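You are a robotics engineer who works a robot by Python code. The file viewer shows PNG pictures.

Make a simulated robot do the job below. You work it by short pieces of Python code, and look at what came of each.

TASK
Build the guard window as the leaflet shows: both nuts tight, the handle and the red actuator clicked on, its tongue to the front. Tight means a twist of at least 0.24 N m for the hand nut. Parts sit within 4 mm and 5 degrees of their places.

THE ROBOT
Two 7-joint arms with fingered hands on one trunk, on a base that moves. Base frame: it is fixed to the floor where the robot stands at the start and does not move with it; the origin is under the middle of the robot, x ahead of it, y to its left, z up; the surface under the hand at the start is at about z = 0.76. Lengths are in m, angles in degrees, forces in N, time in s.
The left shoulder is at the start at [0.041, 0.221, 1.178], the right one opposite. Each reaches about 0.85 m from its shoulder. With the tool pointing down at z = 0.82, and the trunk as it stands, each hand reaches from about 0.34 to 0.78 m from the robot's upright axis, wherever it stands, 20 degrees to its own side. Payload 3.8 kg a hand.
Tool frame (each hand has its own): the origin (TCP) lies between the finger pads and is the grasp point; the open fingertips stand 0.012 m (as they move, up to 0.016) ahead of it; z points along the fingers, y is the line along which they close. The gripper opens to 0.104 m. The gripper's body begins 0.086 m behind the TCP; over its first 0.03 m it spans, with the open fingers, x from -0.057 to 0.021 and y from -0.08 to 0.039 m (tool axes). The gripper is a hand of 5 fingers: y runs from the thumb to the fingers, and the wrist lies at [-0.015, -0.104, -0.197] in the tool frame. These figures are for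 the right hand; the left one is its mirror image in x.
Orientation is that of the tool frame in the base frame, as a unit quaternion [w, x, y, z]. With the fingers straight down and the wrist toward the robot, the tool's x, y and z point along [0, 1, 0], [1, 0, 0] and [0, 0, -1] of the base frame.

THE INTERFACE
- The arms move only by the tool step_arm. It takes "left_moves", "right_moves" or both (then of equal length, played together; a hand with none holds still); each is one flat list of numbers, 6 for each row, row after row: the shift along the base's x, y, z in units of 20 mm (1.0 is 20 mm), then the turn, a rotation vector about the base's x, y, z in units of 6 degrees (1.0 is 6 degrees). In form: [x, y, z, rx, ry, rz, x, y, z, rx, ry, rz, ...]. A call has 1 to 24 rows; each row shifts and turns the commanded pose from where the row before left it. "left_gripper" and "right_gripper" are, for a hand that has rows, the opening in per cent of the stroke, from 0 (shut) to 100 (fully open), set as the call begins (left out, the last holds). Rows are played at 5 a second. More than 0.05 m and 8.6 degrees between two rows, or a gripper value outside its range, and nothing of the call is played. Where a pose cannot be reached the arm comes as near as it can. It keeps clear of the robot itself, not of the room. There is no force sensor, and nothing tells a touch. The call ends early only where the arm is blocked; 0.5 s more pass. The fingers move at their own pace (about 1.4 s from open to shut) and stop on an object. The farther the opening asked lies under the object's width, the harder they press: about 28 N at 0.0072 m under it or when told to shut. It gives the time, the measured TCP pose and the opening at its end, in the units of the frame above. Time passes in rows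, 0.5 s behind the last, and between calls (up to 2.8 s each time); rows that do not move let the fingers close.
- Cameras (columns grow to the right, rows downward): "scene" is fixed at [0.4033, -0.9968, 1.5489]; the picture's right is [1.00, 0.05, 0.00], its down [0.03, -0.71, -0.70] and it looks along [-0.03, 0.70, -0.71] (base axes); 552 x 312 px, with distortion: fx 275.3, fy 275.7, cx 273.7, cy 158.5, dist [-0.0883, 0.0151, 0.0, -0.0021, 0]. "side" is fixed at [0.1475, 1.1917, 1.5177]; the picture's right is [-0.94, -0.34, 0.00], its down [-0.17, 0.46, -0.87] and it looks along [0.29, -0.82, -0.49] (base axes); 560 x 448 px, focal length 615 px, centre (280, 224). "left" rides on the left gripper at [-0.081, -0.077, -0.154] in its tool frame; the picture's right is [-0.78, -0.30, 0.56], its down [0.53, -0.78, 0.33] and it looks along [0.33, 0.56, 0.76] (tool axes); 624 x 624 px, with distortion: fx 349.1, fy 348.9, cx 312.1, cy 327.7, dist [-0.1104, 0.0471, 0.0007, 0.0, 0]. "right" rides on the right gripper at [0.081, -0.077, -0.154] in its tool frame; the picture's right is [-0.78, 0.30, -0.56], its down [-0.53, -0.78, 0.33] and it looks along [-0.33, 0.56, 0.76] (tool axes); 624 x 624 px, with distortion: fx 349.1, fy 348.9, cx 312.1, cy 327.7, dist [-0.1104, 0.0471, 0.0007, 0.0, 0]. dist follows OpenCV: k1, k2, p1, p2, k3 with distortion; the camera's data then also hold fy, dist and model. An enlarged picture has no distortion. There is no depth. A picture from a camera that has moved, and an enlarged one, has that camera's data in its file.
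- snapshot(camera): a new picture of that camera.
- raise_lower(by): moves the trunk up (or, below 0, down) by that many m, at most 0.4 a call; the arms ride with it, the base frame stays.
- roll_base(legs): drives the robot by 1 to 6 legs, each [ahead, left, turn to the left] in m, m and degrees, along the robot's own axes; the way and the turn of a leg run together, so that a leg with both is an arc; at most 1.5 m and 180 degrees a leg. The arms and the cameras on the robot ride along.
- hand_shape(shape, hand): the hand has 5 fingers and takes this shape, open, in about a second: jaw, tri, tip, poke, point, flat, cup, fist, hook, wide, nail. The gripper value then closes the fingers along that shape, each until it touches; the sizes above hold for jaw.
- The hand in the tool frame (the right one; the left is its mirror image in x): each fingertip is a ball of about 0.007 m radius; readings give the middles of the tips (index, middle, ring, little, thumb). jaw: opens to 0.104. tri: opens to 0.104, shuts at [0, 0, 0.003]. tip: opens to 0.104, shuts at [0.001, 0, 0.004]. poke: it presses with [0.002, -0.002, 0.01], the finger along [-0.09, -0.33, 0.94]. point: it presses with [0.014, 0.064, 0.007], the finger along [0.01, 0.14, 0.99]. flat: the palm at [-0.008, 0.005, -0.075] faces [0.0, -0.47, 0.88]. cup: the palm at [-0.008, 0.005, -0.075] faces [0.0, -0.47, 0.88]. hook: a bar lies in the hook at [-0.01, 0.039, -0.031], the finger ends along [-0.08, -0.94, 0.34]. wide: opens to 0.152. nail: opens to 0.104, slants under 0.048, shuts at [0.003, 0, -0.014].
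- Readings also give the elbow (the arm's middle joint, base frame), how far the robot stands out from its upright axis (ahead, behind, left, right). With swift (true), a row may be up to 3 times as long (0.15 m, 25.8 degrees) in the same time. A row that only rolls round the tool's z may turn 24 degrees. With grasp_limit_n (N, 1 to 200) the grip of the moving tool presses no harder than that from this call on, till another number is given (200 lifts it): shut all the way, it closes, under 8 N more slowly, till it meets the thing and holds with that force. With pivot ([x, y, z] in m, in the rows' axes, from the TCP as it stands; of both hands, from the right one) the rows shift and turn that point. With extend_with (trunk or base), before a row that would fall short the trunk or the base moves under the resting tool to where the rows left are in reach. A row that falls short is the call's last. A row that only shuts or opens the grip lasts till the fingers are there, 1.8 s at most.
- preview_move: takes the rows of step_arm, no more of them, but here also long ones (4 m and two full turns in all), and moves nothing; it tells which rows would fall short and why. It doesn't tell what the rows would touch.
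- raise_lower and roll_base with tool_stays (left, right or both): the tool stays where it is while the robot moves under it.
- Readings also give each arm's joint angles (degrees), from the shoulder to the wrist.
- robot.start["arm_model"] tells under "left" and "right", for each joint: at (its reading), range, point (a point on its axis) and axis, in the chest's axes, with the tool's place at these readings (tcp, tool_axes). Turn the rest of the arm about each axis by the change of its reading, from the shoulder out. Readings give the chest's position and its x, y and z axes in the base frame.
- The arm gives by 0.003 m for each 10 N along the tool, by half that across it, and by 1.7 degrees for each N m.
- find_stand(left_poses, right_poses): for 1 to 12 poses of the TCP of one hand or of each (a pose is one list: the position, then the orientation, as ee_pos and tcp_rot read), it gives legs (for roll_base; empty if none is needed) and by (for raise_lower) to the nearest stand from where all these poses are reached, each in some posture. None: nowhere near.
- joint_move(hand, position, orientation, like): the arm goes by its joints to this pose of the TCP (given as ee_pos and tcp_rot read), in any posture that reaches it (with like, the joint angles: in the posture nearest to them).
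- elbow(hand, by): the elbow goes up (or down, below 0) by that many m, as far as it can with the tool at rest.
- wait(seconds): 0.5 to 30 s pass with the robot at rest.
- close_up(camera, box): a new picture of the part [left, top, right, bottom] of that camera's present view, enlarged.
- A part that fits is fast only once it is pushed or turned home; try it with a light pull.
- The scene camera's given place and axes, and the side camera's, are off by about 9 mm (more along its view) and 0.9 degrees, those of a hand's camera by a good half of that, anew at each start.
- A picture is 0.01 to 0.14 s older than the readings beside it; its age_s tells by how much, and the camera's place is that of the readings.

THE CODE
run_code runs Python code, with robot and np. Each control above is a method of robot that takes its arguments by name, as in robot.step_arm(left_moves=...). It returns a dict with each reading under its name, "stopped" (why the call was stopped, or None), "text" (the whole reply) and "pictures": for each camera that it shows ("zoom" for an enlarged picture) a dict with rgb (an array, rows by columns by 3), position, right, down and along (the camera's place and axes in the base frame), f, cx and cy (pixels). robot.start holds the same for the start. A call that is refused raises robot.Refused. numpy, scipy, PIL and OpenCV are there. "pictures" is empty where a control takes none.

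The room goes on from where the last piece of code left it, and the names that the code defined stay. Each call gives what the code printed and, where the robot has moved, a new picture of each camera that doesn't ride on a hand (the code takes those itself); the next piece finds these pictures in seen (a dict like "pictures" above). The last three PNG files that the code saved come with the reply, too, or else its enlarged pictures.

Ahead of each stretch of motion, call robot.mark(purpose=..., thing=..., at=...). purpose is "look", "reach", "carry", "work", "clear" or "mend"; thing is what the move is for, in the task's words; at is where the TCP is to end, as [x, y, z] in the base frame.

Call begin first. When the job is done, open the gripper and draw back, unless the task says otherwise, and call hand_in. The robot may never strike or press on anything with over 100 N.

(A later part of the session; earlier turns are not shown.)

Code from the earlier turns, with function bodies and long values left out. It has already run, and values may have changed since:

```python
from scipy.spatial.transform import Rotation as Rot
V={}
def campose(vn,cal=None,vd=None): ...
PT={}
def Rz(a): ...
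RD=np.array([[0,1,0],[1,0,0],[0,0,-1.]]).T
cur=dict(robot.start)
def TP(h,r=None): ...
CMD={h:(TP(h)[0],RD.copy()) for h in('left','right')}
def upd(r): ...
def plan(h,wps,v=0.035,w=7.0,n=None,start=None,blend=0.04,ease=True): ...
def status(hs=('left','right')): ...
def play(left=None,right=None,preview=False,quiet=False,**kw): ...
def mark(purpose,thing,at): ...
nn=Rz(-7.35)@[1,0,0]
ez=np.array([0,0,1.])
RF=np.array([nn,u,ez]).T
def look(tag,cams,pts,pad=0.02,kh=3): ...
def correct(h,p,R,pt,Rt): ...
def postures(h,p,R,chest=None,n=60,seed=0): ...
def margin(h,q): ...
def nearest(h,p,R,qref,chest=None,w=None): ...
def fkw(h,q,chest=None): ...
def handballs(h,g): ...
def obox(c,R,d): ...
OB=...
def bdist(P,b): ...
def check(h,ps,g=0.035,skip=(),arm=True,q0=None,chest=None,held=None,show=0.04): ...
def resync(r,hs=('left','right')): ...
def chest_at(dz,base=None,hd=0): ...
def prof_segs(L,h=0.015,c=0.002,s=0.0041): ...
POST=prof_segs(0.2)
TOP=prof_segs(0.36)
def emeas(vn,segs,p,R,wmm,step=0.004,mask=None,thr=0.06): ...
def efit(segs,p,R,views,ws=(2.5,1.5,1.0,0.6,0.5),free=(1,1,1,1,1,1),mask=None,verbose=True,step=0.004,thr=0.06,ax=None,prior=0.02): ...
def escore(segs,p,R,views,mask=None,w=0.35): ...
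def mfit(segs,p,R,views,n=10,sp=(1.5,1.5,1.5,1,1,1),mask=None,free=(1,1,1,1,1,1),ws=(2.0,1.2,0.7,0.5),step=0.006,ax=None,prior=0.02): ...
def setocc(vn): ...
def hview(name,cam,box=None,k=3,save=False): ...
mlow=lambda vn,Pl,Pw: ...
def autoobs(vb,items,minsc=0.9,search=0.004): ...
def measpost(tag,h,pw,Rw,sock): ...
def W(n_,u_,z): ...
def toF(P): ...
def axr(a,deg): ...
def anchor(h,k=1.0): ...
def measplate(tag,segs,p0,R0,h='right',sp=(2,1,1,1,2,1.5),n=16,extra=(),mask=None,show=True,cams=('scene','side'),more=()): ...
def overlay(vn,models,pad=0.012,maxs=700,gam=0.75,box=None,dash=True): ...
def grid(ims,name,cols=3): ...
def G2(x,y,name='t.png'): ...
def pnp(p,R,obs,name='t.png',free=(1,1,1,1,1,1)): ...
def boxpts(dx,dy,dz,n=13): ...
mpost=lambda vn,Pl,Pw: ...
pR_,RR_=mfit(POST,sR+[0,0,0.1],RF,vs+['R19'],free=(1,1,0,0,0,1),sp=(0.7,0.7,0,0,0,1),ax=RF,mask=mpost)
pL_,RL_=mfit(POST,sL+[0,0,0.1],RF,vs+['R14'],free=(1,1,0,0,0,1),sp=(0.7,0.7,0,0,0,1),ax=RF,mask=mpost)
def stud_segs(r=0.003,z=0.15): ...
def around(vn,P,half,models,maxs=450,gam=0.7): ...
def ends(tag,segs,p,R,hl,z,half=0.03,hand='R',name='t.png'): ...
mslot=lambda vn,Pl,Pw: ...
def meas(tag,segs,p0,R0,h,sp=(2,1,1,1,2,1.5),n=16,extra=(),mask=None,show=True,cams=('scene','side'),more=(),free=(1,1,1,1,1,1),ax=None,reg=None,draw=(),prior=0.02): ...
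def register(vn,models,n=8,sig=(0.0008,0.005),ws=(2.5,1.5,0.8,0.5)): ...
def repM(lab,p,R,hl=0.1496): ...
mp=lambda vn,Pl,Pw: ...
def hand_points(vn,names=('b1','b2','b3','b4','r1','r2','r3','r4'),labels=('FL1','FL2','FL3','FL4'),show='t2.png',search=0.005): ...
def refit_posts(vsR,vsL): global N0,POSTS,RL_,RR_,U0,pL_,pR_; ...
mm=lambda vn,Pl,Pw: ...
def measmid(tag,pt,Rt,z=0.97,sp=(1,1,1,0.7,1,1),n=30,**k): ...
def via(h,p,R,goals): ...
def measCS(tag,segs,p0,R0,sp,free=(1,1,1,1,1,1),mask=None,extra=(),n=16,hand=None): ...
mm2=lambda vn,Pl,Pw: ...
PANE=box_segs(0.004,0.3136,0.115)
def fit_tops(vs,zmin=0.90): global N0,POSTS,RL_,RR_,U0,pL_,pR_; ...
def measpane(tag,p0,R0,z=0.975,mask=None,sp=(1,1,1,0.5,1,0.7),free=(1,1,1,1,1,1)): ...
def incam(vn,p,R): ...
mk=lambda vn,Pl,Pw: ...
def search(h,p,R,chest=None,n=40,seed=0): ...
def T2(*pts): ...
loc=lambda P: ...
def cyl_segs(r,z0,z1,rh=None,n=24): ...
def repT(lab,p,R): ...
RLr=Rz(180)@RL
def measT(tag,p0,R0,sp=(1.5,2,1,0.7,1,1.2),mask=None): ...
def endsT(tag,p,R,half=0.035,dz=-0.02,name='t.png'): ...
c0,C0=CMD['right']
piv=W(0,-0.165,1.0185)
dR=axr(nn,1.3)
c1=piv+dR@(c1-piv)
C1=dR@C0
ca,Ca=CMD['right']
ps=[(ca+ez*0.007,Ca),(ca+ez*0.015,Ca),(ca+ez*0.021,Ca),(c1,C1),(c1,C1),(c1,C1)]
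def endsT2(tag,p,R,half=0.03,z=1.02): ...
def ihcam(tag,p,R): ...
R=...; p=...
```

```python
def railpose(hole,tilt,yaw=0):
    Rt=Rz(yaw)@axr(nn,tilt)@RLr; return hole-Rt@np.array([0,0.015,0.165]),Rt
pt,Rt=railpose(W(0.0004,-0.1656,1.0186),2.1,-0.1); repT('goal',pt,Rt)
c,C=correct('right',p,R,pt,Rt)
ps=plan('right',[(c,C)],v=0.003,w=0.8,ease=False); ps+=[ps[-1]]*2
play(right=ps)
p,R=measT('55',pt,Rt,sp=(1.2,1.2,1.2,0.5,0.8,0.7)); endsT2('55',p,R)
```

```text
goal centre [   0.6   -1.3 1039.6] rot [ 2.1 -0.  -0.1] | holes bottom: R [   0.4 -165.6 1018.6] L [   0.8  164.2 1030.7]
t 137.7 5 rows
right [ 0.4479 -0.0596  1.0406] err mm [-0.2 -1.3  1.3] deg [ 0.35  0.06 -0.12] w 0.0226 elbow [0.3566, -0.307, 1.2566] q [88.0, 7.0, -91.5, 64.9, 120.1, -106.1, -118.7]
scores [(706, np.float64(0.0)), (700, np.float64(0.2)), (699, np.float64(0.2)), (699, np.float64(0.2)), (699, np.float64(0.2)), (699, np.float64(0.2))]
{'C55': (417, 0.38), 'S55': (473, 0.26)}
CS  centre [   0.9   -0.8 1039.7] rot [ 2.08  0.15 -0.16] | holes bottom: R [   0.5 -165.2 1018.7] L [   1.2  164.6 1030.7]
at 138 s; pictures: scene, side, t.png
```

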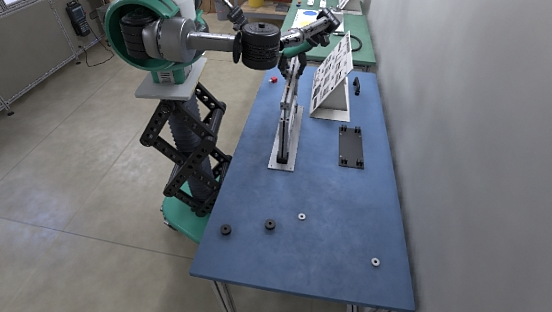

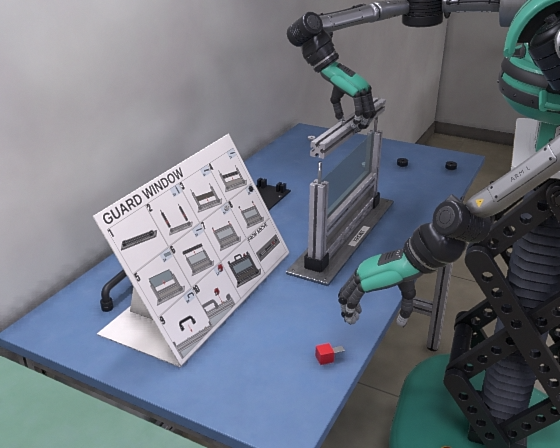

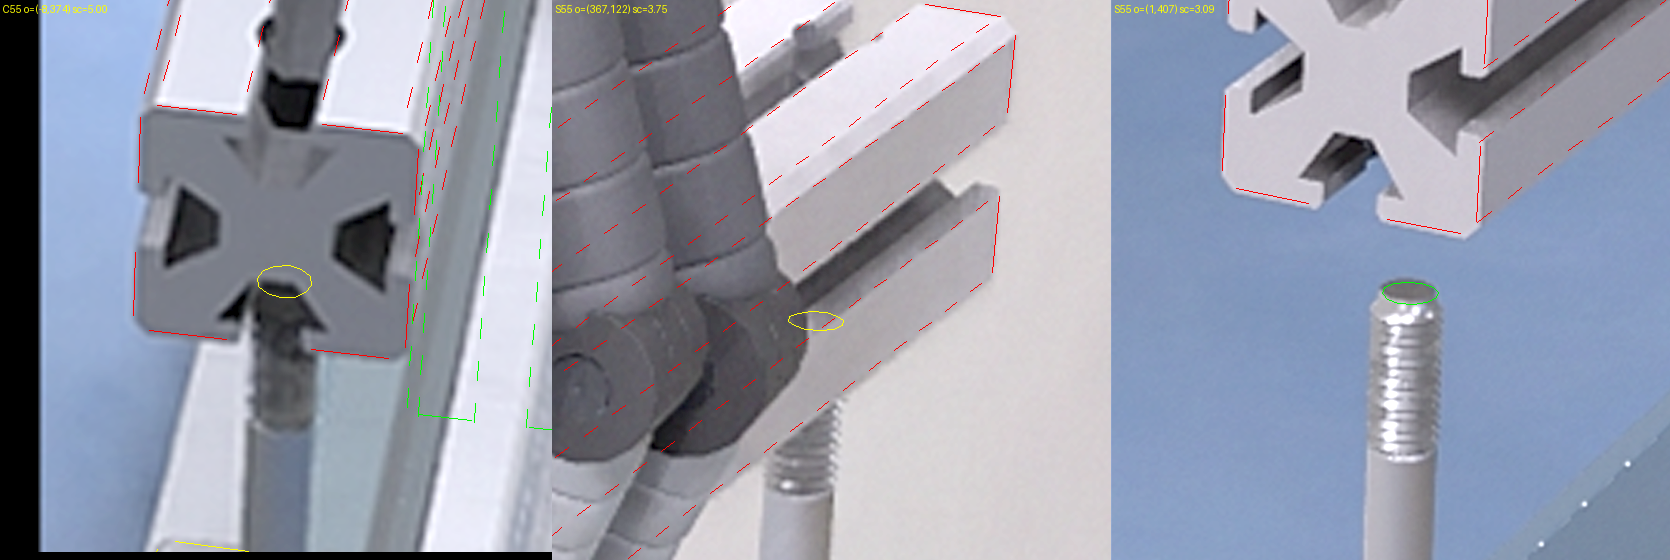

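```python
mark('carry','top rail',W(0,0,0.987))
c0,C0=CMD['right']
play(right=[(c0+ez*z,C0) for z in (-0.0015,-0.003,-0.005,-0.007,-0.007)])
p,R=measT('56',p+ez*(-0.006),R,sp=(1.2,1.2,1.5,0.8,0.8,0.7)); endsT2('56',p,R)
```

```text
t 139.0 5 rows
right [ 0.4497 -0.0592  1.0329] err mm [ 1.6 -0.9  0.6] deg [ 0.35  0.06 -0.28] w 0.0226 elbow [0.3556, -0.3044, 1.2548] q [87.3, 6.7, -91.7, 64.5, 119.4, -105.6, -119.1]
scores [(694, np.float64(0.0)), (694, np.float64(0.0)), (693, np.float64(0.0)), (693, np.float64(0.0)), (693, np.float64(0.0)), (693, np.float64(0.0))]
{'C56': (418, 0.37), 'S56': (469, 0.26)}
CS  centre [   1.3   -0.5 1032.8] rot [1.94 0.24 0.06] | holes bottom: R [   1.4 -164.9 1012.2] L [   0.9  164.9 1023.4]
at 139 s; pictures: scene, side, t.png
```

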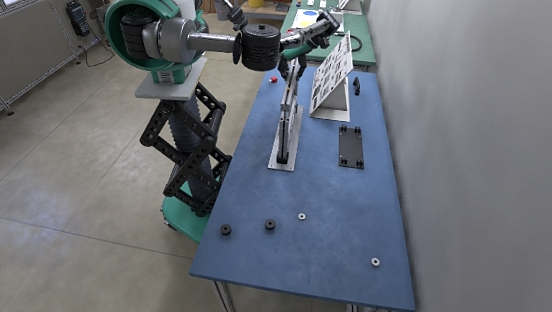

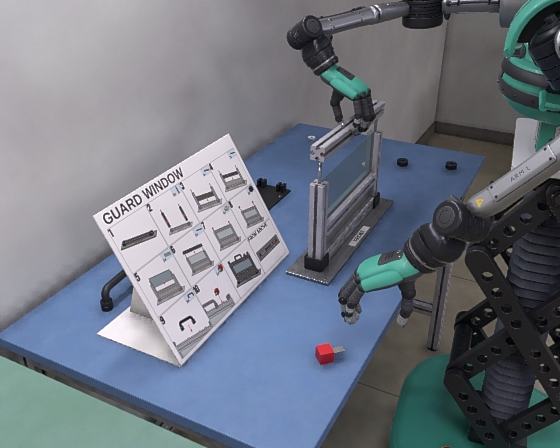

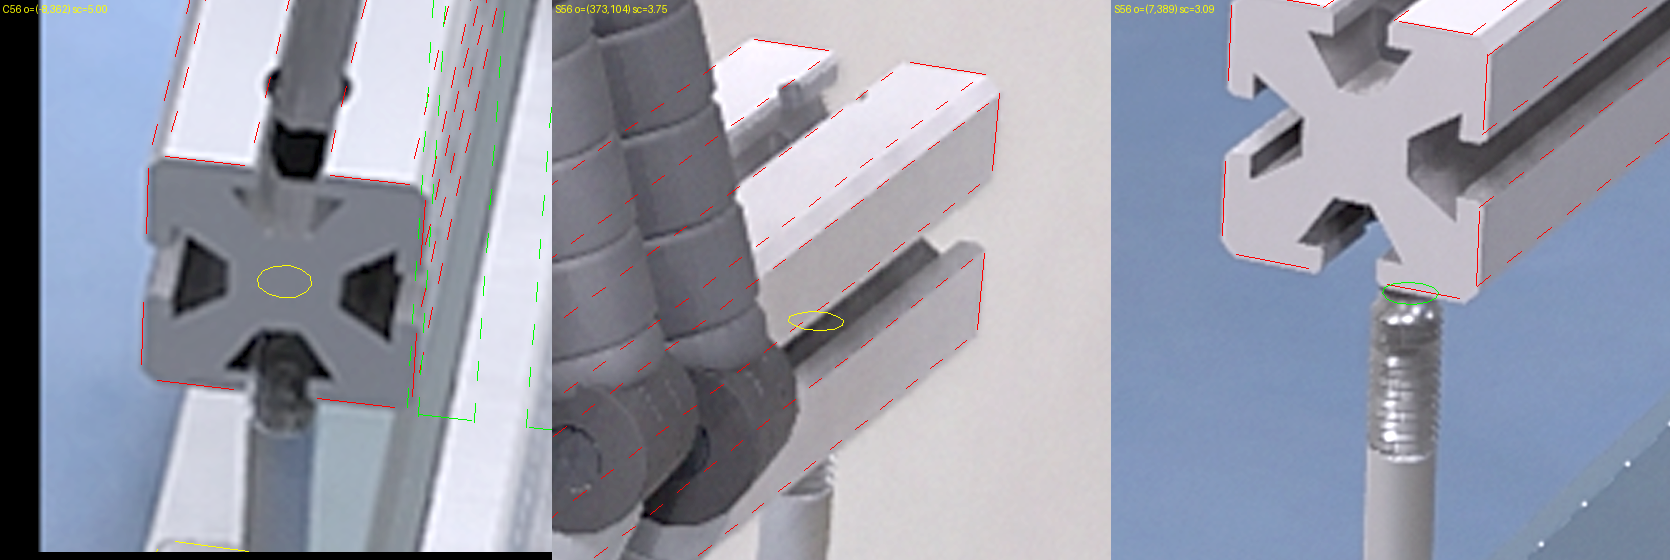

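```python
g=[railpose(W(0.0008,-0.1651,z),t,0.03) for z,t in((1.0112,1.7),(1.0102,1.45),(1.0095,1.2),(1.0088,0.95),(1.0082,0.7))]
ps=via('right',p,R,g); ps+=[ps[-1]]
play(right=ps)
p,R=measT('57',*g[-1],sp=(1.2,1.2,1.5,0.8,0.8,0.7)); endsT2('57',p,R)
```

```text
t 140.3 6 rows
right [ 0.4497 -0.0591  1.025 ] err mm [ 2.1 -1.1  0.3] deg [0.16 0.3  0.24] w 0.0226 elbow [0.3556, -0.2985, 1.2558] q [87.6, 5.4, -93.8, 63.2, 119.8, -105.4, -119.6]
scores [(717, np.float64(0.0)), (717, np.float64(0.0)), (717, np.float64(0.0)), (717, np.float64(0.0)), (717, np.float64(0.0)), (717, np.float64(0.0))]
{'C57': (415, 0.3), 'S57': (494, 0.28)}
CS  centre [   0.5   -0.1 1025.7] rot [0.8  0.27 0.78] | holes bottom: R [   2.8 -164.9 1008.4] L [  -1.8  165.  1013.1]
at 140 s; pictures: scene, side, t.png
```

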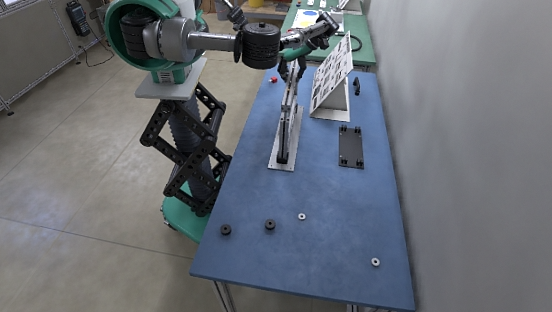

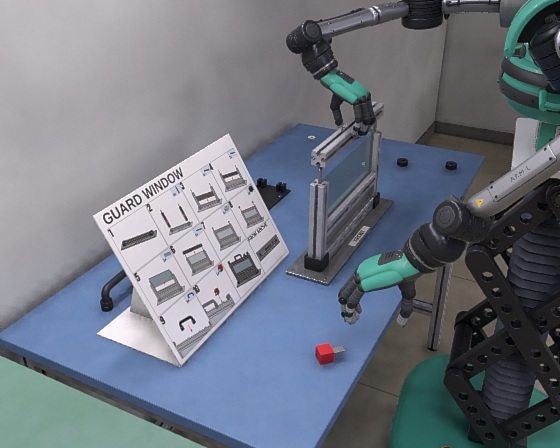

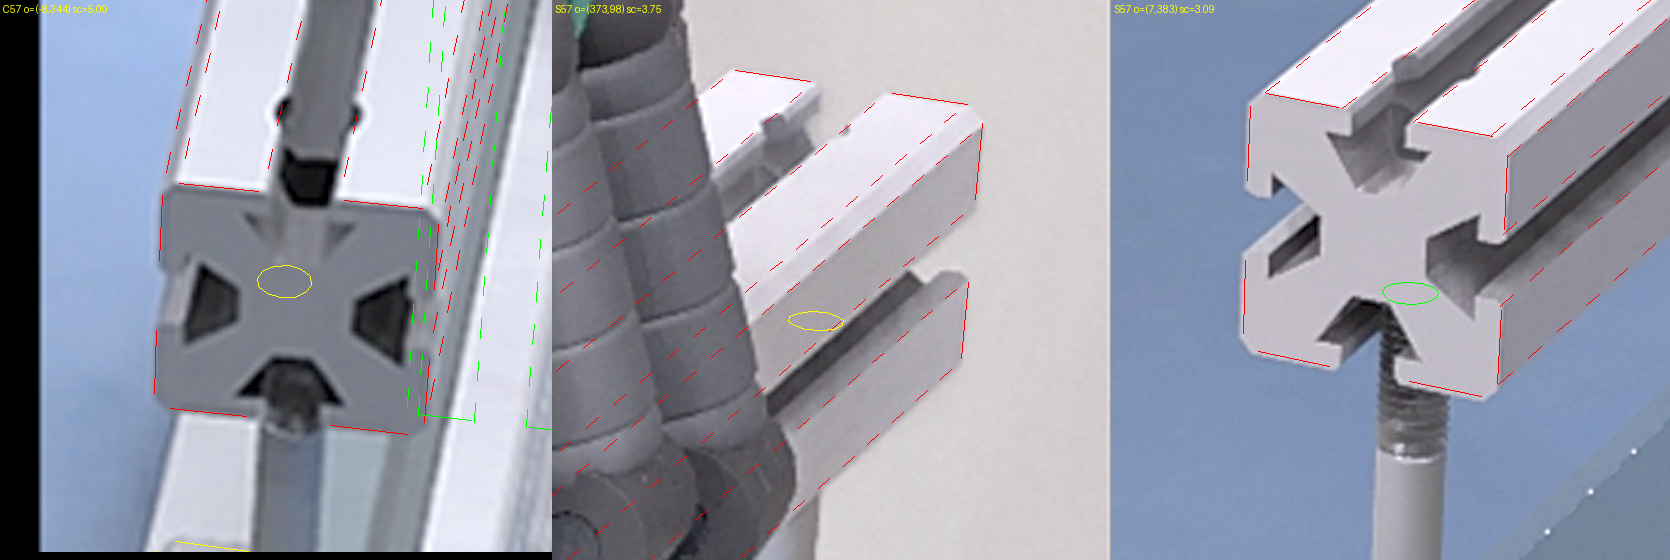

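```python
g=[railpose(W(n_,-0.1652,z),t,y) for n_,z,t,y in((0.002,1.0074,0.5,0.5),(0.0012,1.0055,0.25,0.3),(0.0008,1.002,0.1,0.2),(0.0008,0.998,0.05,0.2),(0.0008,0.994,0.0,0.2))]
ps=via('right',p,R,g); ps+=[ps[-1]]
play(right=ps)
p,R=measT('58',*g[-1],sp=(1.2,1.2,1.5,0.8,0.8,0.7)); endsT2('58',p,R,z=0.995,half=0.04)
```

```text
t 141.6 6 rows
right [ 0.4476 -0.0574  1.0098] err mm [0.4 0.7 1.9] deg [ 0.51 -0.19  0.18] w 0.0226 elbow [0.3557, -0.2993, 1.2451] q [86.2, 5.3, -94.4, 63.2, 118.3, -104.0, -119.4]
scores [(724, np.float64(0.0)), (724, np.float64(0.0)), (723, np.float64(0.0)), (723, np.float64(0.0)), (723, np.float64(0.0)), (723, np.float64(0.0))]
{'C58': (423, 0.38), 'S58': (499, 0.29)}
CS  centre [  -0.     0.3 1009.6] rot [ 0.3  -0.18  0.34] | holes bottom: R [   1.1 -164.6  993.7] L [ -1.1 165.4 995.5]
at 142 s; pictures: scene, side, t.png
```

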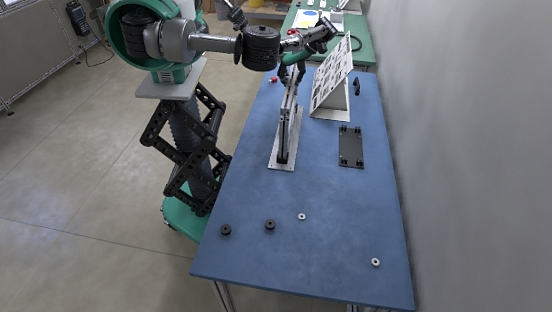

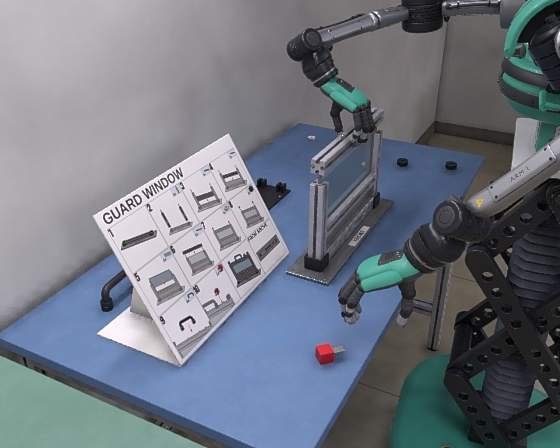

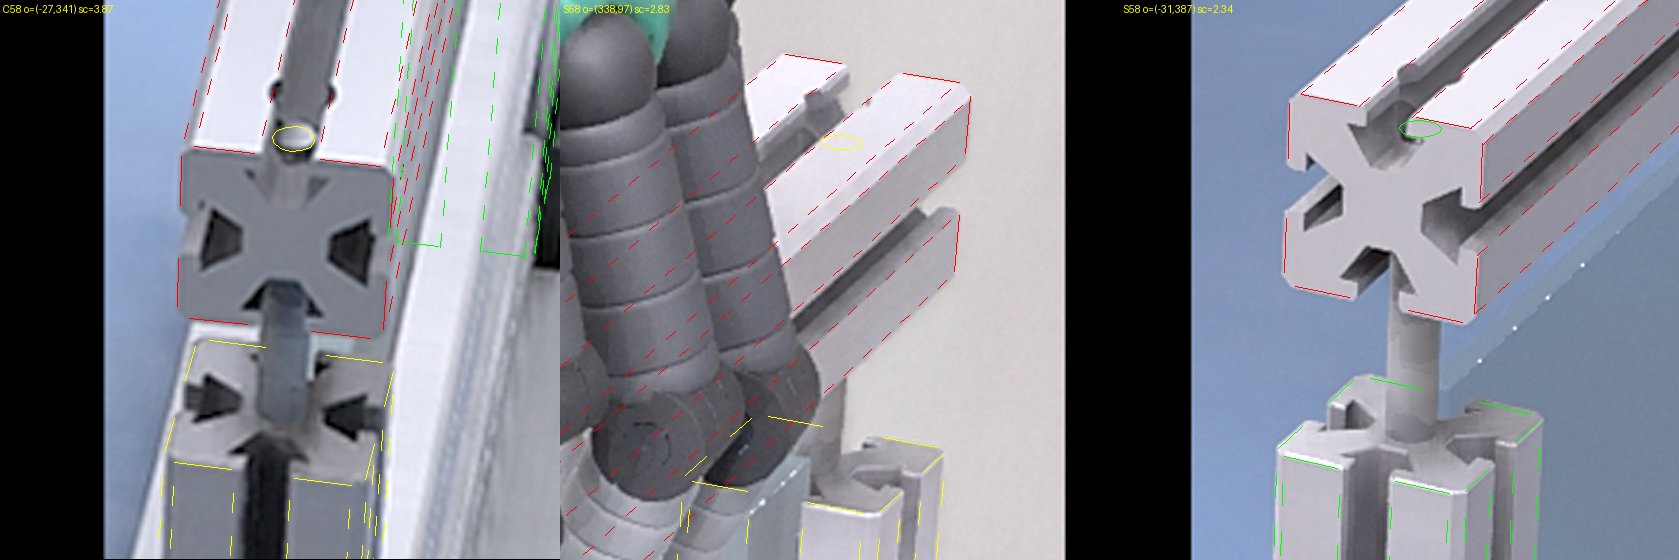

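```python
g=[railpose(W(0.0008,-0.1652,z),0.0,0.2) for z in(0.990,0.984,0.978,0.975,0.973,0.971)]
ps=via('right',p,R,g); ps+=[ps[-1]]
play(right=ps)
p,R=measT('59',*g[-1],sp=(1.2,1.2,2,0.8,0.8,0.7)); endsT2('59',p,R,z=0.985,half=0.04)
```

```text
t 143.1 7 rows
right [ 0.4478 -0.0585  0.988 ] err mm [0.5 0.1 3.7] deg [0.29 0.08 0.32] w 0.0226 elbow [0.3552, -0.2943, 1.236] q [83.9, 4.2, -95.2, 60.6, 116.6, -103.4, -121.1]
scores [(701, np.float64(0.0)), (701, np.float64(0.0)), (682, np.float64(1.9)), (682, np.float64(1.9)), (604, np.float64(1.9)), (588, np.float64(1.7))]
{'C59': (411, 0.39), 'S59': (504, 0.26)}
CS  centre [  0.3  -0.4 986.5] rot [0.79 0.54 0.29] | holes bottom: R [   1.  -165.2  969.2] L [ -0.8 164.7 973.8]
at 143 s; pictures: scene, side, t.png
```

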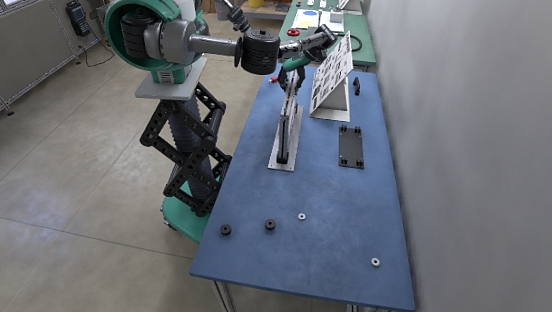

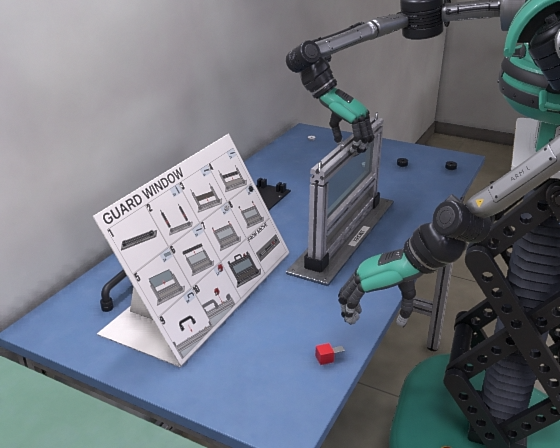

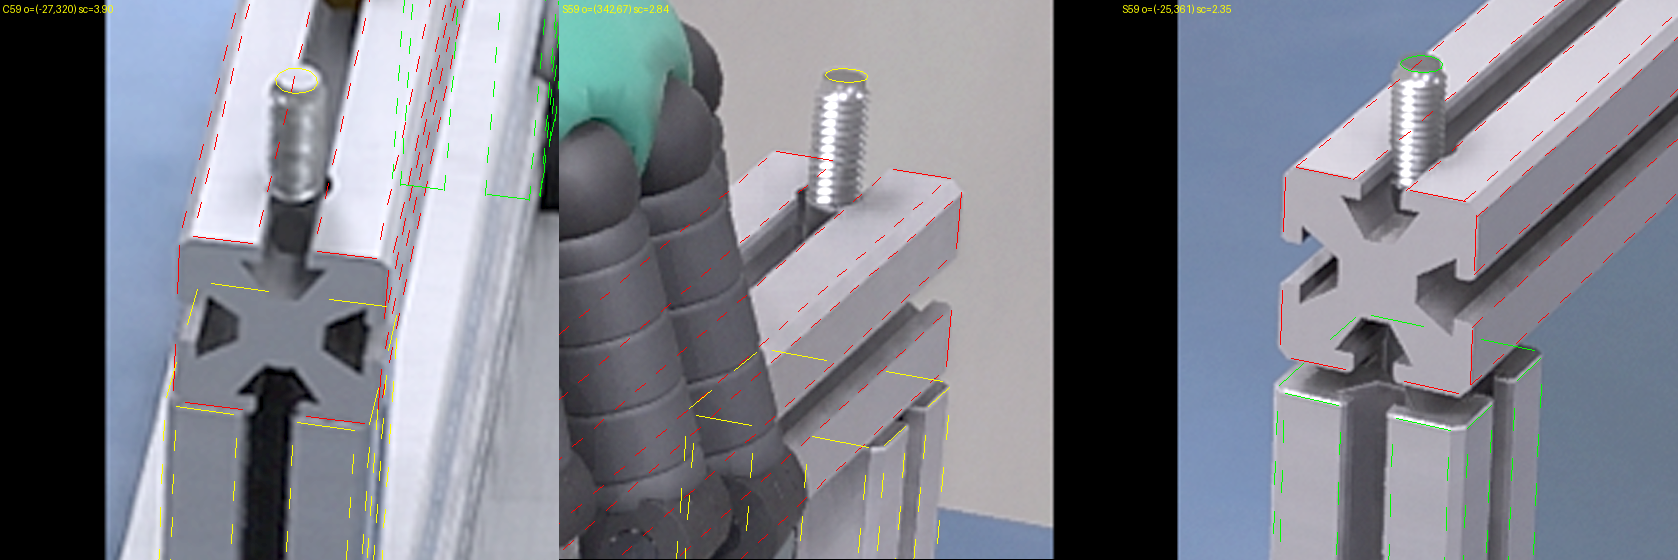

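```python
for tag in ('59','55','58'):
    register('R'+tag,[(POST,pR_,RR_,lambda vn,Pl,Pw:Pw[2]>0.93),(POST,pL_,RL_,lambda vn,Pl,Pw:Pw[2]>0.93)],n=10)
pp=W(0,-0.0005,0.9168)
ms=[(PANE,pp,RF),(POST,pL_,RL_),(POST,pR_,RR_)]
grid([around(vn,W(0,s*0.145,0.97),0.022,ms,maxs=600) for vn,s in(('R55',1),('R59',1),('R55',-1),('S55',1),('S59',1),('S46',-1))],'t.png',3)
```

```text
reg R59 [202, 181, 175, 170] [-0.3  0.4  0.4] [-0.16 -0.03  0.06]
reg R55 [222, 207, 207, 205] [ 0.2 -0.5  0.4] [ 0.2   0.1  -0.26]
reg R58 [211, 206, 205, 194] [ 0.1  0.3 -0.1] [ 0.15 -0.05 -0.32]
at 143 s; pictures: t.png
```

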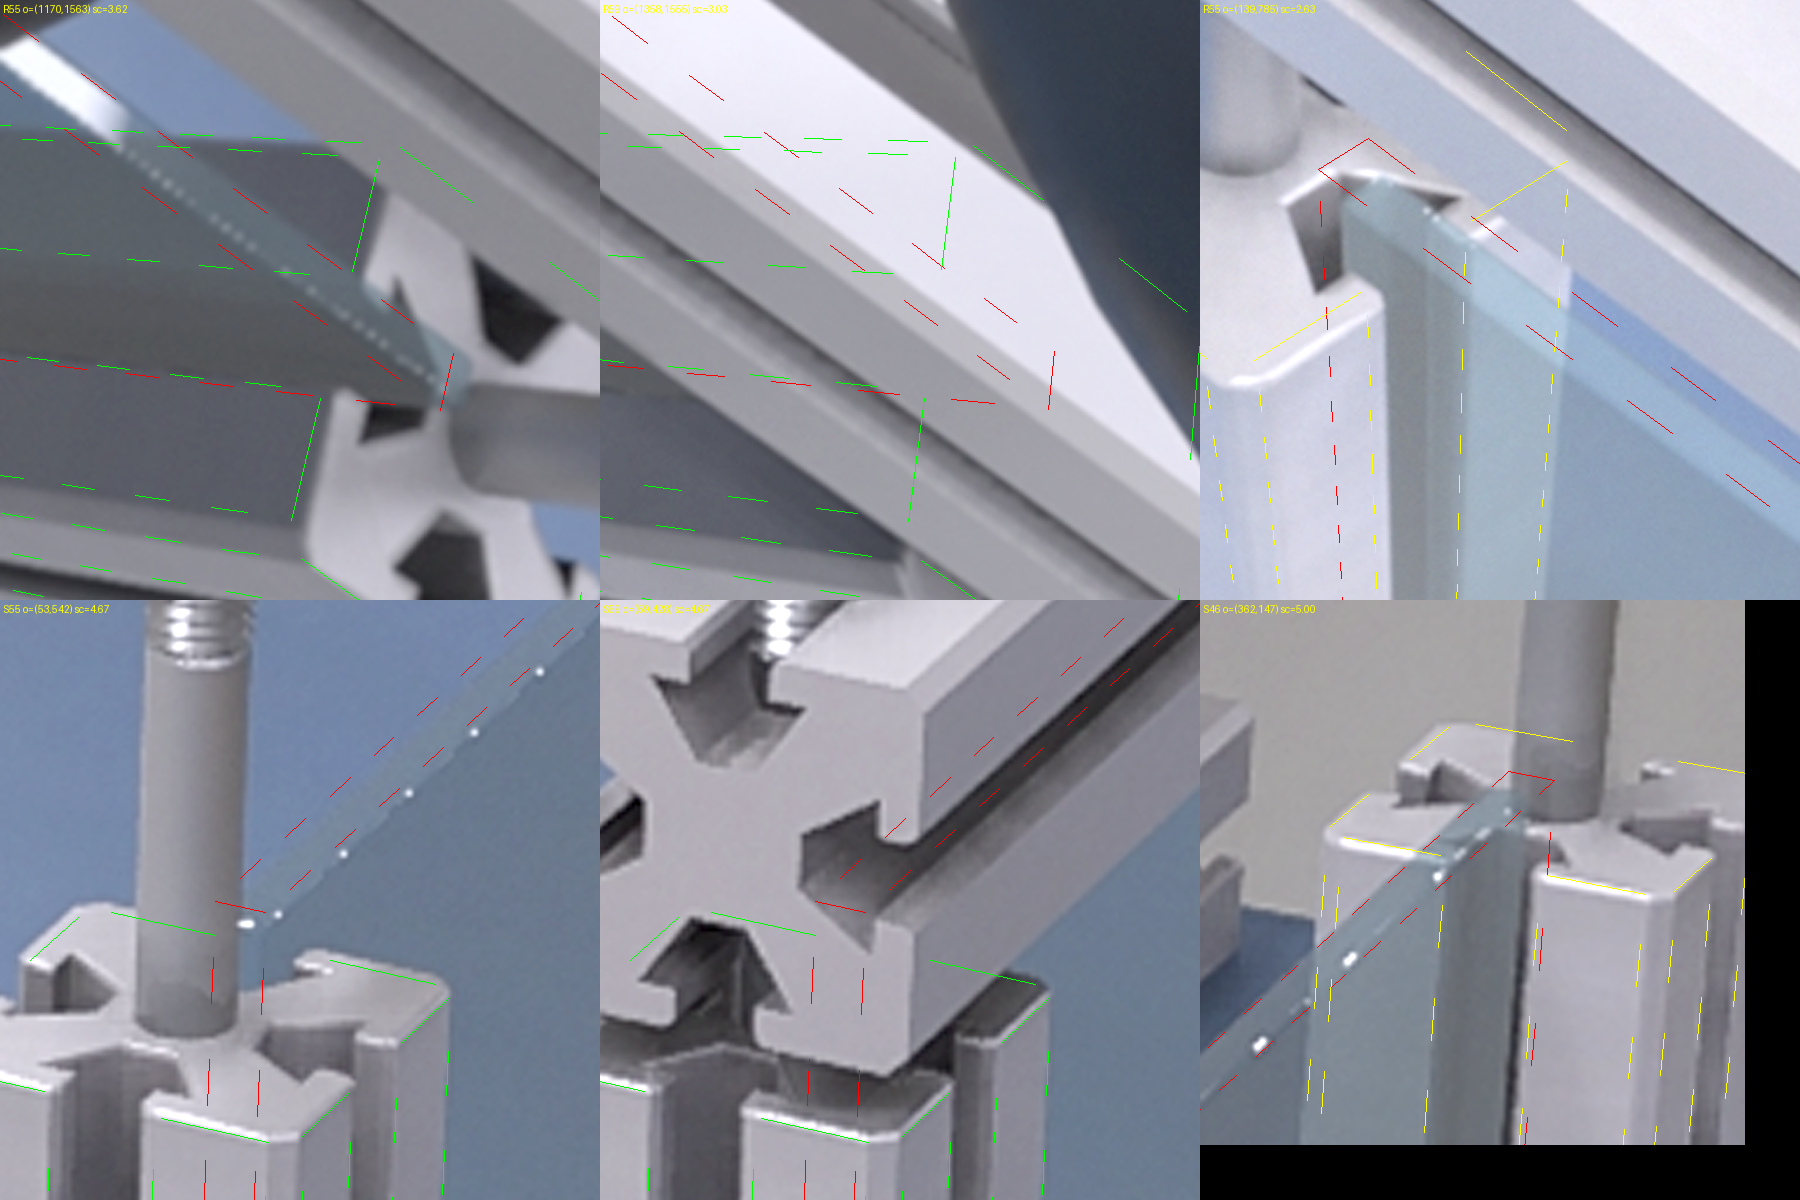

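```python
g=[railpose(W(n_,-0.1652,z),t,y) for n_,z,t,y in((0.0009,0.9705,0.85,0.15),(0.0007,0.9707,0.85,0.0),(0.0007,0.970,0.5,0.0),(0.0007,0.9694,0.2,0.0),(0.0007,0.969,-0.15,0.0))]
ps=via('right',p,R,g); ps+=[ps[-1]]
play(right=ps)
p,R=measT('60',*railpose(W(0.0007,-0.1652,0.969),0.3),sp=(1.2,1.2,1.5,0.8,0.8,0.7)); endsT2('60',p,R,z=0.985,half=0.04)
```

```text
t 144.5 6 rows
right [ 0.4486 -0.0592  0.9852] err mm [ 0.9 -0.9  3.8] deg [0.41 0.08 0.29] w 0.0226 elbow [0.3545, -0.2894, 1.2346] q [83.8, 3.7, -95.4, 60.3, 116.2, -103.2, -120.3]
scores [(695, np.float64(0.0)), (695, np.float64(0.0)), (695, np.float64(0.0)), (695, np.float64(0.0)), (695, np.float64(0.0)), (695, np.float64(0.0))]
{'C60': (408, 0.41), 'S60': (502, 0.25)}
CS  centre [  0.3   0.6 984.1] rot [-0.01  0.26  0.21] | holes bottom: R [   0.9 -164.4  969.1] L [ -0.4 165.6 969.1]
at 145 s; pictures: scene, side, t.png
```

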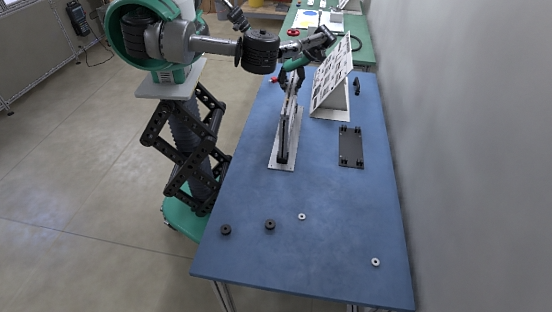

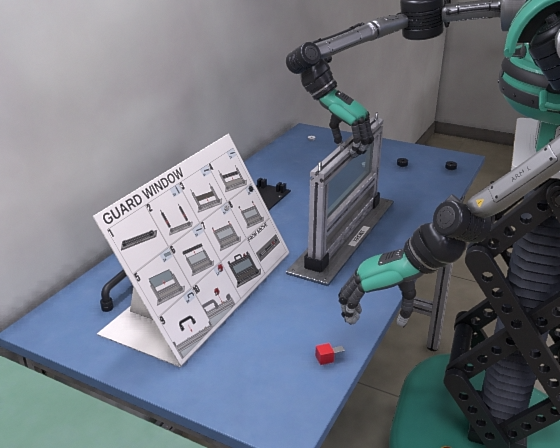

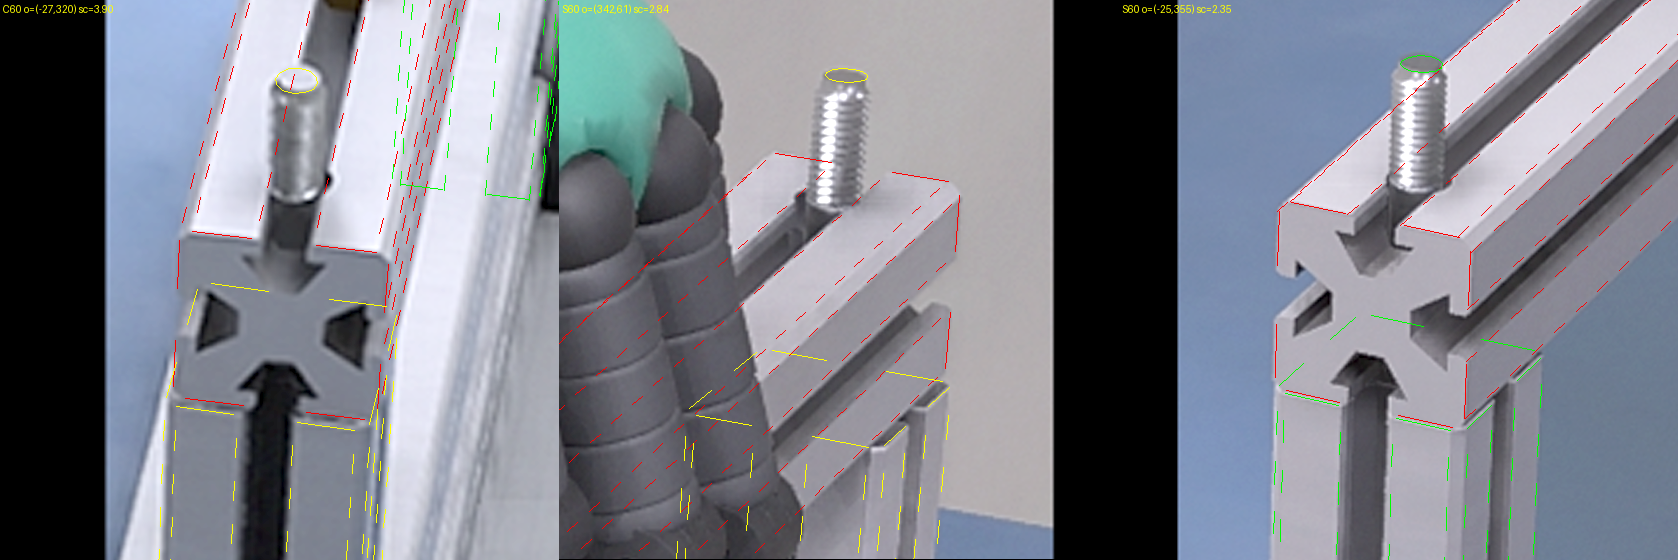

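```python
pTop,RTop=p,R
OB['top']=obox(W(0,0,0.989),RF,(0.03,0.36,0.04))
def yawof(R): 
    M=R@RD.T; return np.degrees(np.arctan2(M[1,0],M[0,0]))
c0,C0=CMD['right']; print(yawof(C0))
Rs=Rz(-12)@RD; hs=np.array([PT['s1'][0],PT['s1'][1],0.83])
start=(c0+ez*0.03,C0)
w=[(c0+ez*0.085,Rz(-12)@C0,0.04),(np.array([0.48,-0.25,1.085]),Rz(105)@RD,0.1),(np.array([0.505,-0.43,0.99]),Rz(35)@RD,0.1),(hs,Rs)]
psA=plan('right',w,v=0.04,w=8,n=24,start=start,ease=False)
print(max(np.degrees(Rot.from_matrix(b[1]@a[1].T).magnitude()) for a,b in zip(psA[:-1],psA[1:])),max(np.linalg.norm(b[0]-a[0]) for a,b in zip(psA[:-1],psA[1:])))
check('right',psA,g=0.052,show=0.06)
play(right=[start]+psA,preview=True)
for dz in (0.096,0,-0.04,-0.08,-0.1):
    ch=chest_at(dz); print(dz,ch[0].round(3),[ (o[0],o[1].tolist()) for o in search('right',np.array([0.711,-0.624,0.77]),Rz(-30)@RD,ch,n=8)[:1]])
```

```text
179.5379484829422
7.984412046574687 0.028309680837367793
clear: {'table': (58, 23, 'hand0'), 'top': (41, 0, 'hand6'), 'studR': (51, 9, 'hand0')} | q_end [  65.   75. -103.  100.   28.  -34.   77.] min margin 11 err 0.0
25 rows; every row is in reach
right fingertips at the last pose, as now bent (base frame): [[0.515, -0.475, 0.828], [0.51, -0.491, 0.829], [0.506, -0.507, 0.832], [0.502, -0.52, 0.844], [0.475, -0.472, 0.83]]
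0.096 [ 0.018 -0.079  1.278] []
0 [ 0.048 -0.079  1.182] []
-0.04 [ 0.061 -0.079  1.142] [(32, [62.0, 22.0, 22.0, 34.0, -4.0, -53.0, -0.0])]
-0.08 [ 0.074 -0.079  1.102] [(47, [59.0, 24.0, 18.0, 49.0, 1.0, -64.0, 1.0])]
-0.1 [ 0.081 -0.079  1.082] [(47, [59.0, 25.0, 16.0, 54.0, 3.0, -68.0, 2.0])]
at 145 s; pictures: scene, side
```

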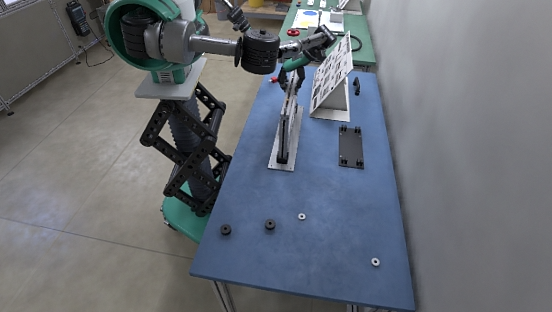

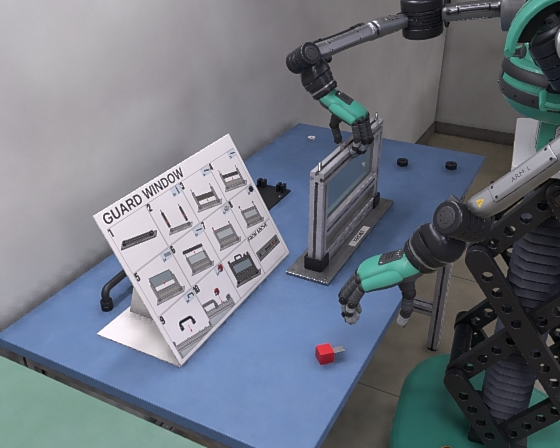

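```python
mark('clear','top rail',c0+ez*0.08)
play(right=[(c0+ez*z,C0) for z in (0.002,0.002,0.003,0.012,0.03)],right_gripper=50,quiet=True)
mark('reach','spacer',np.array([hs[0],hs[1],0.767]))
play(right=psA)
r=robot.hand_shape(shape='nail',hand='right'); print(r['text']); resync(r,('right',)); status(['right'])
hview('R61','right',[-30,-30,654,654],k=3)
vs=look('61',('scene','side'),[hs+ez*0.08,hs-ez*0.07],0.08)
SP=cyl_segs(0.012,0,0.008,0.0045)
ps1_=np.array([PT['s1'][0],PT['s1'][1],0.7607])
grid([overlay('C61',[(SP,ps1_,np.eye(3))],box=[0,0]+list(V['C61']['rgb'].shape[1::-1]),maxs=800),overlay('R61',[(SP,ps1_,np.eye(3))],box=[300,300,1900,1900],maxs=900)],'t.png',2)
```

```text
t 151.3 24 rows
right [ 0.4961 -0.4765  0.832 ] err mm [ 1.1 -1.   2. ] deg [0.   0.   0.39] w 0.052 elbow [0.1515, -0.5784, 1.2306] q [69.8, 76.0, -107.0, 100.8, 28.3, -33.8, 77.5]
time: 152.2
left_ee_pos: [0.275, 0.3996, 0.9006]
left_tcp_rot: [-0.001, 0.707, 0.707, -0.004]
left_gripper_width: 0.0567
left_shape: jaw
left_fingertips: [[-0.0062, 0.0362, 0.0032], [0.0114, 0.0352, 0.004], [0.0266, 0.0356, 0.0003], [0.0415, 0.0387, -0.0115], [-0.0005, -0.0363, 0.003]]
left_joint angles: [50.6, 121.3, -101.0, 124.3, 36.7, -4.5, 47.9]
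left_elbow: [-0.0368, 0.4048, 1.356]
right_ee_pos: [0.496, -0.476, 0.8323]
right_tcp_rot: [0.001, 0.776, 0.631, -0.001]
right_gripper_width: 0.0933
right_shape: nail
right_fingertips: [[0.0009, 0.0549, 0.0029], [-0.009, -0.003, -0.045], [-0.025, -0.0066, -0.0531], [-0.0369, -0.0087, -0.0566], [0.0002, -0.059, 0.0018]]
right_joint angles: [69.7, 76.0, -107.0, 101.0, 28.1, -33.9, 77.6]
right_elbow: [0.1515, -0.5784, 1.2306]
trunk travel left (down, up): [-0.349, 0.107]
robot x, y, heading: [0.0462, -0.0793, 0.0]
stands out: [0.515, 0.362, 0.547, 0.563]
chest position: [0.0248, -0.0808, 1.276]
chest axes: [[0.9994, 0.0001, -0.0332], [-0.0001, 1.0, 0.0], [0.0332, 0.0001, 0.9994]]
right [ 0.496  -0.476   0.8323] err mm [ 1.1 -1.   2. ] deg [0.   0.   0.39] w 0.0933 elbow [0.1515, -0.5784, 1.2306] q [69.7, 76.0, -107.0, 101.0, 28.1, -33.9, 77.6]
at 160 s; pictures: scene, side, t.png
```

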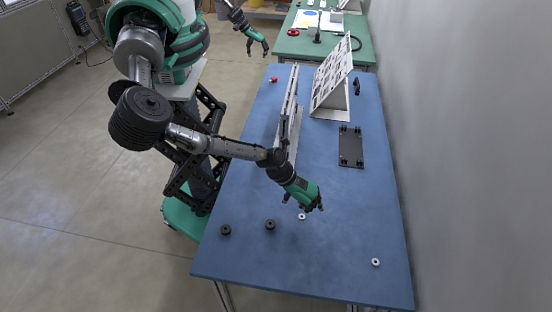

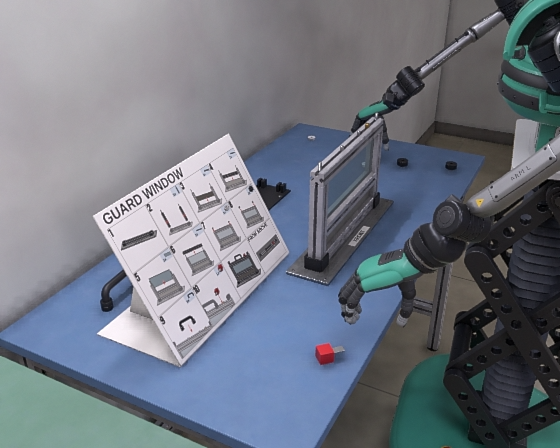

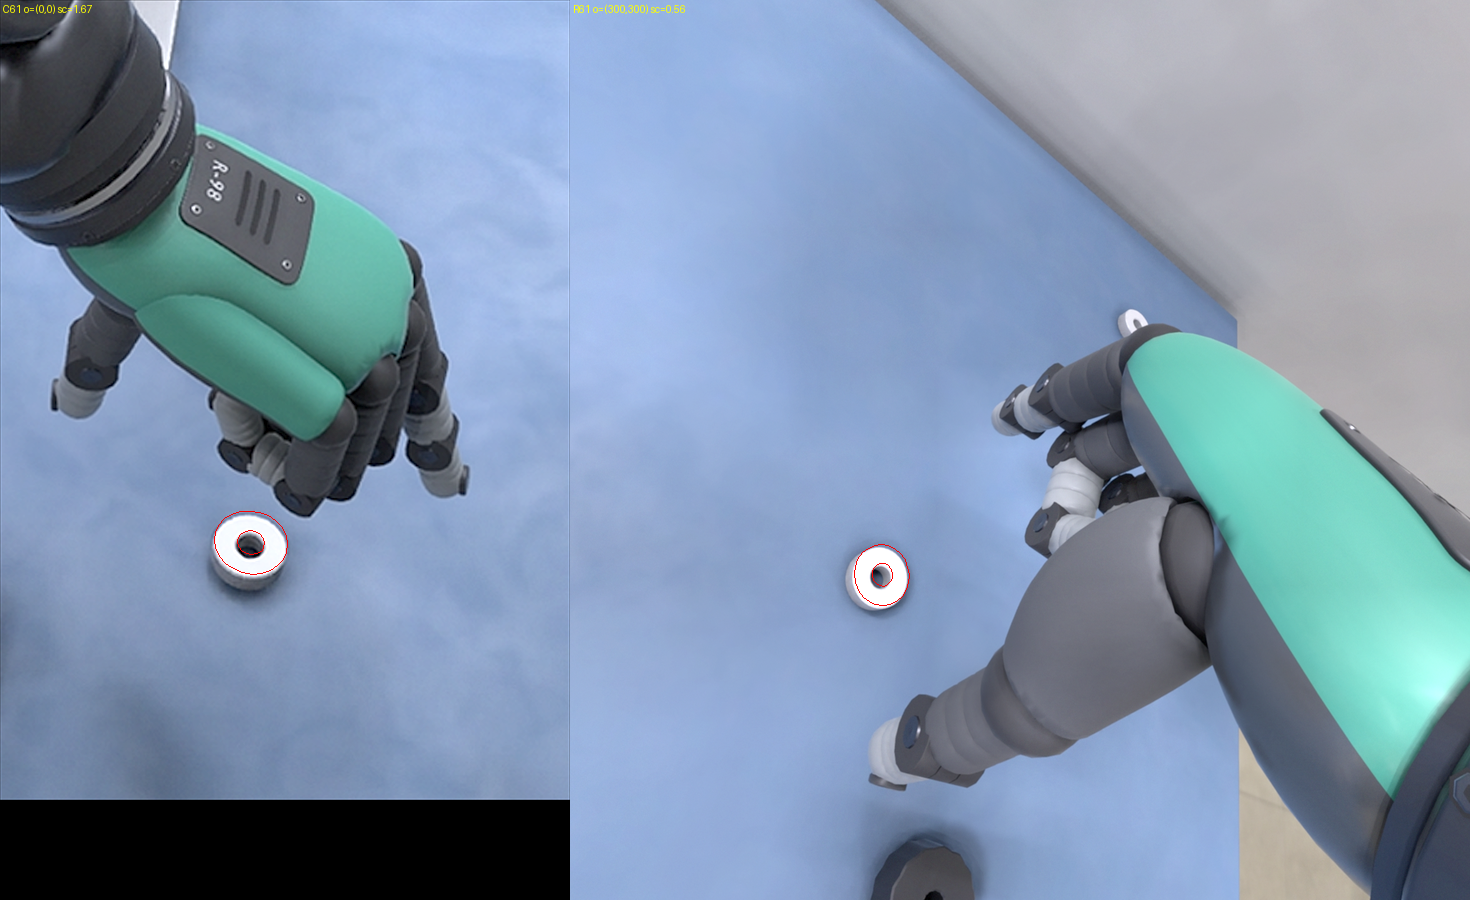

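```python
s1=np.array([PT['s1'][0],PT['s1'][1]-0.0004,0.7607])
g=np.array([s1[0]-0.0005,s1[1]+0.0005,0.785])
ps=plan('right',[(g,Rs)],v=0.012); 
play(right=ps+[ps[-1]],right_gripper=33)
print(cur['right_fingertips'],cur['right_gripper_width'])
def shot(tag,P,half=0.05,models=None,cams=('scene','side'),h='right',mx=600,hh=None):
    vs=look(tag,cams,[P],half*1.2); hn=h[0].upper()+tag; hview(hn,h,[-30,-30,654,654],k=3)
    ms=models or [([],P,np.eye(3))]
    grid([around(vn,P,(hh or half) if vn==hn else half,ms,maxs=mx) for vn in vs+[hn]],'t.png',3); return vs+[hn]
vs=shot('62',s1+ez*0.02,models=[(SP,s1,np.eye(3))])
```

```text
t 163.2 6 rows
right [ 0.4943 -0.4765  0.7866] err mm [-0.2 -1.1  1.6] deg [-0.16  0.02  0.23] w 0.0332 elbow [0.1683, -0.5657, 1.2083] q [63.2, 70.7, -106.1, 93.9, 20.5, -30.3, 85.4]
[[0.0021, 0.0213, -0.0142], [-0.009, -0.0038, -0.0479], [-0.0253, -0.0067, -0.0565], [-0.0366, -0.0081, -0.0629], [0.0016, -0.0231, -0.0156]] 0.0332
at 163 s; pictures: scene, side, t.png
```

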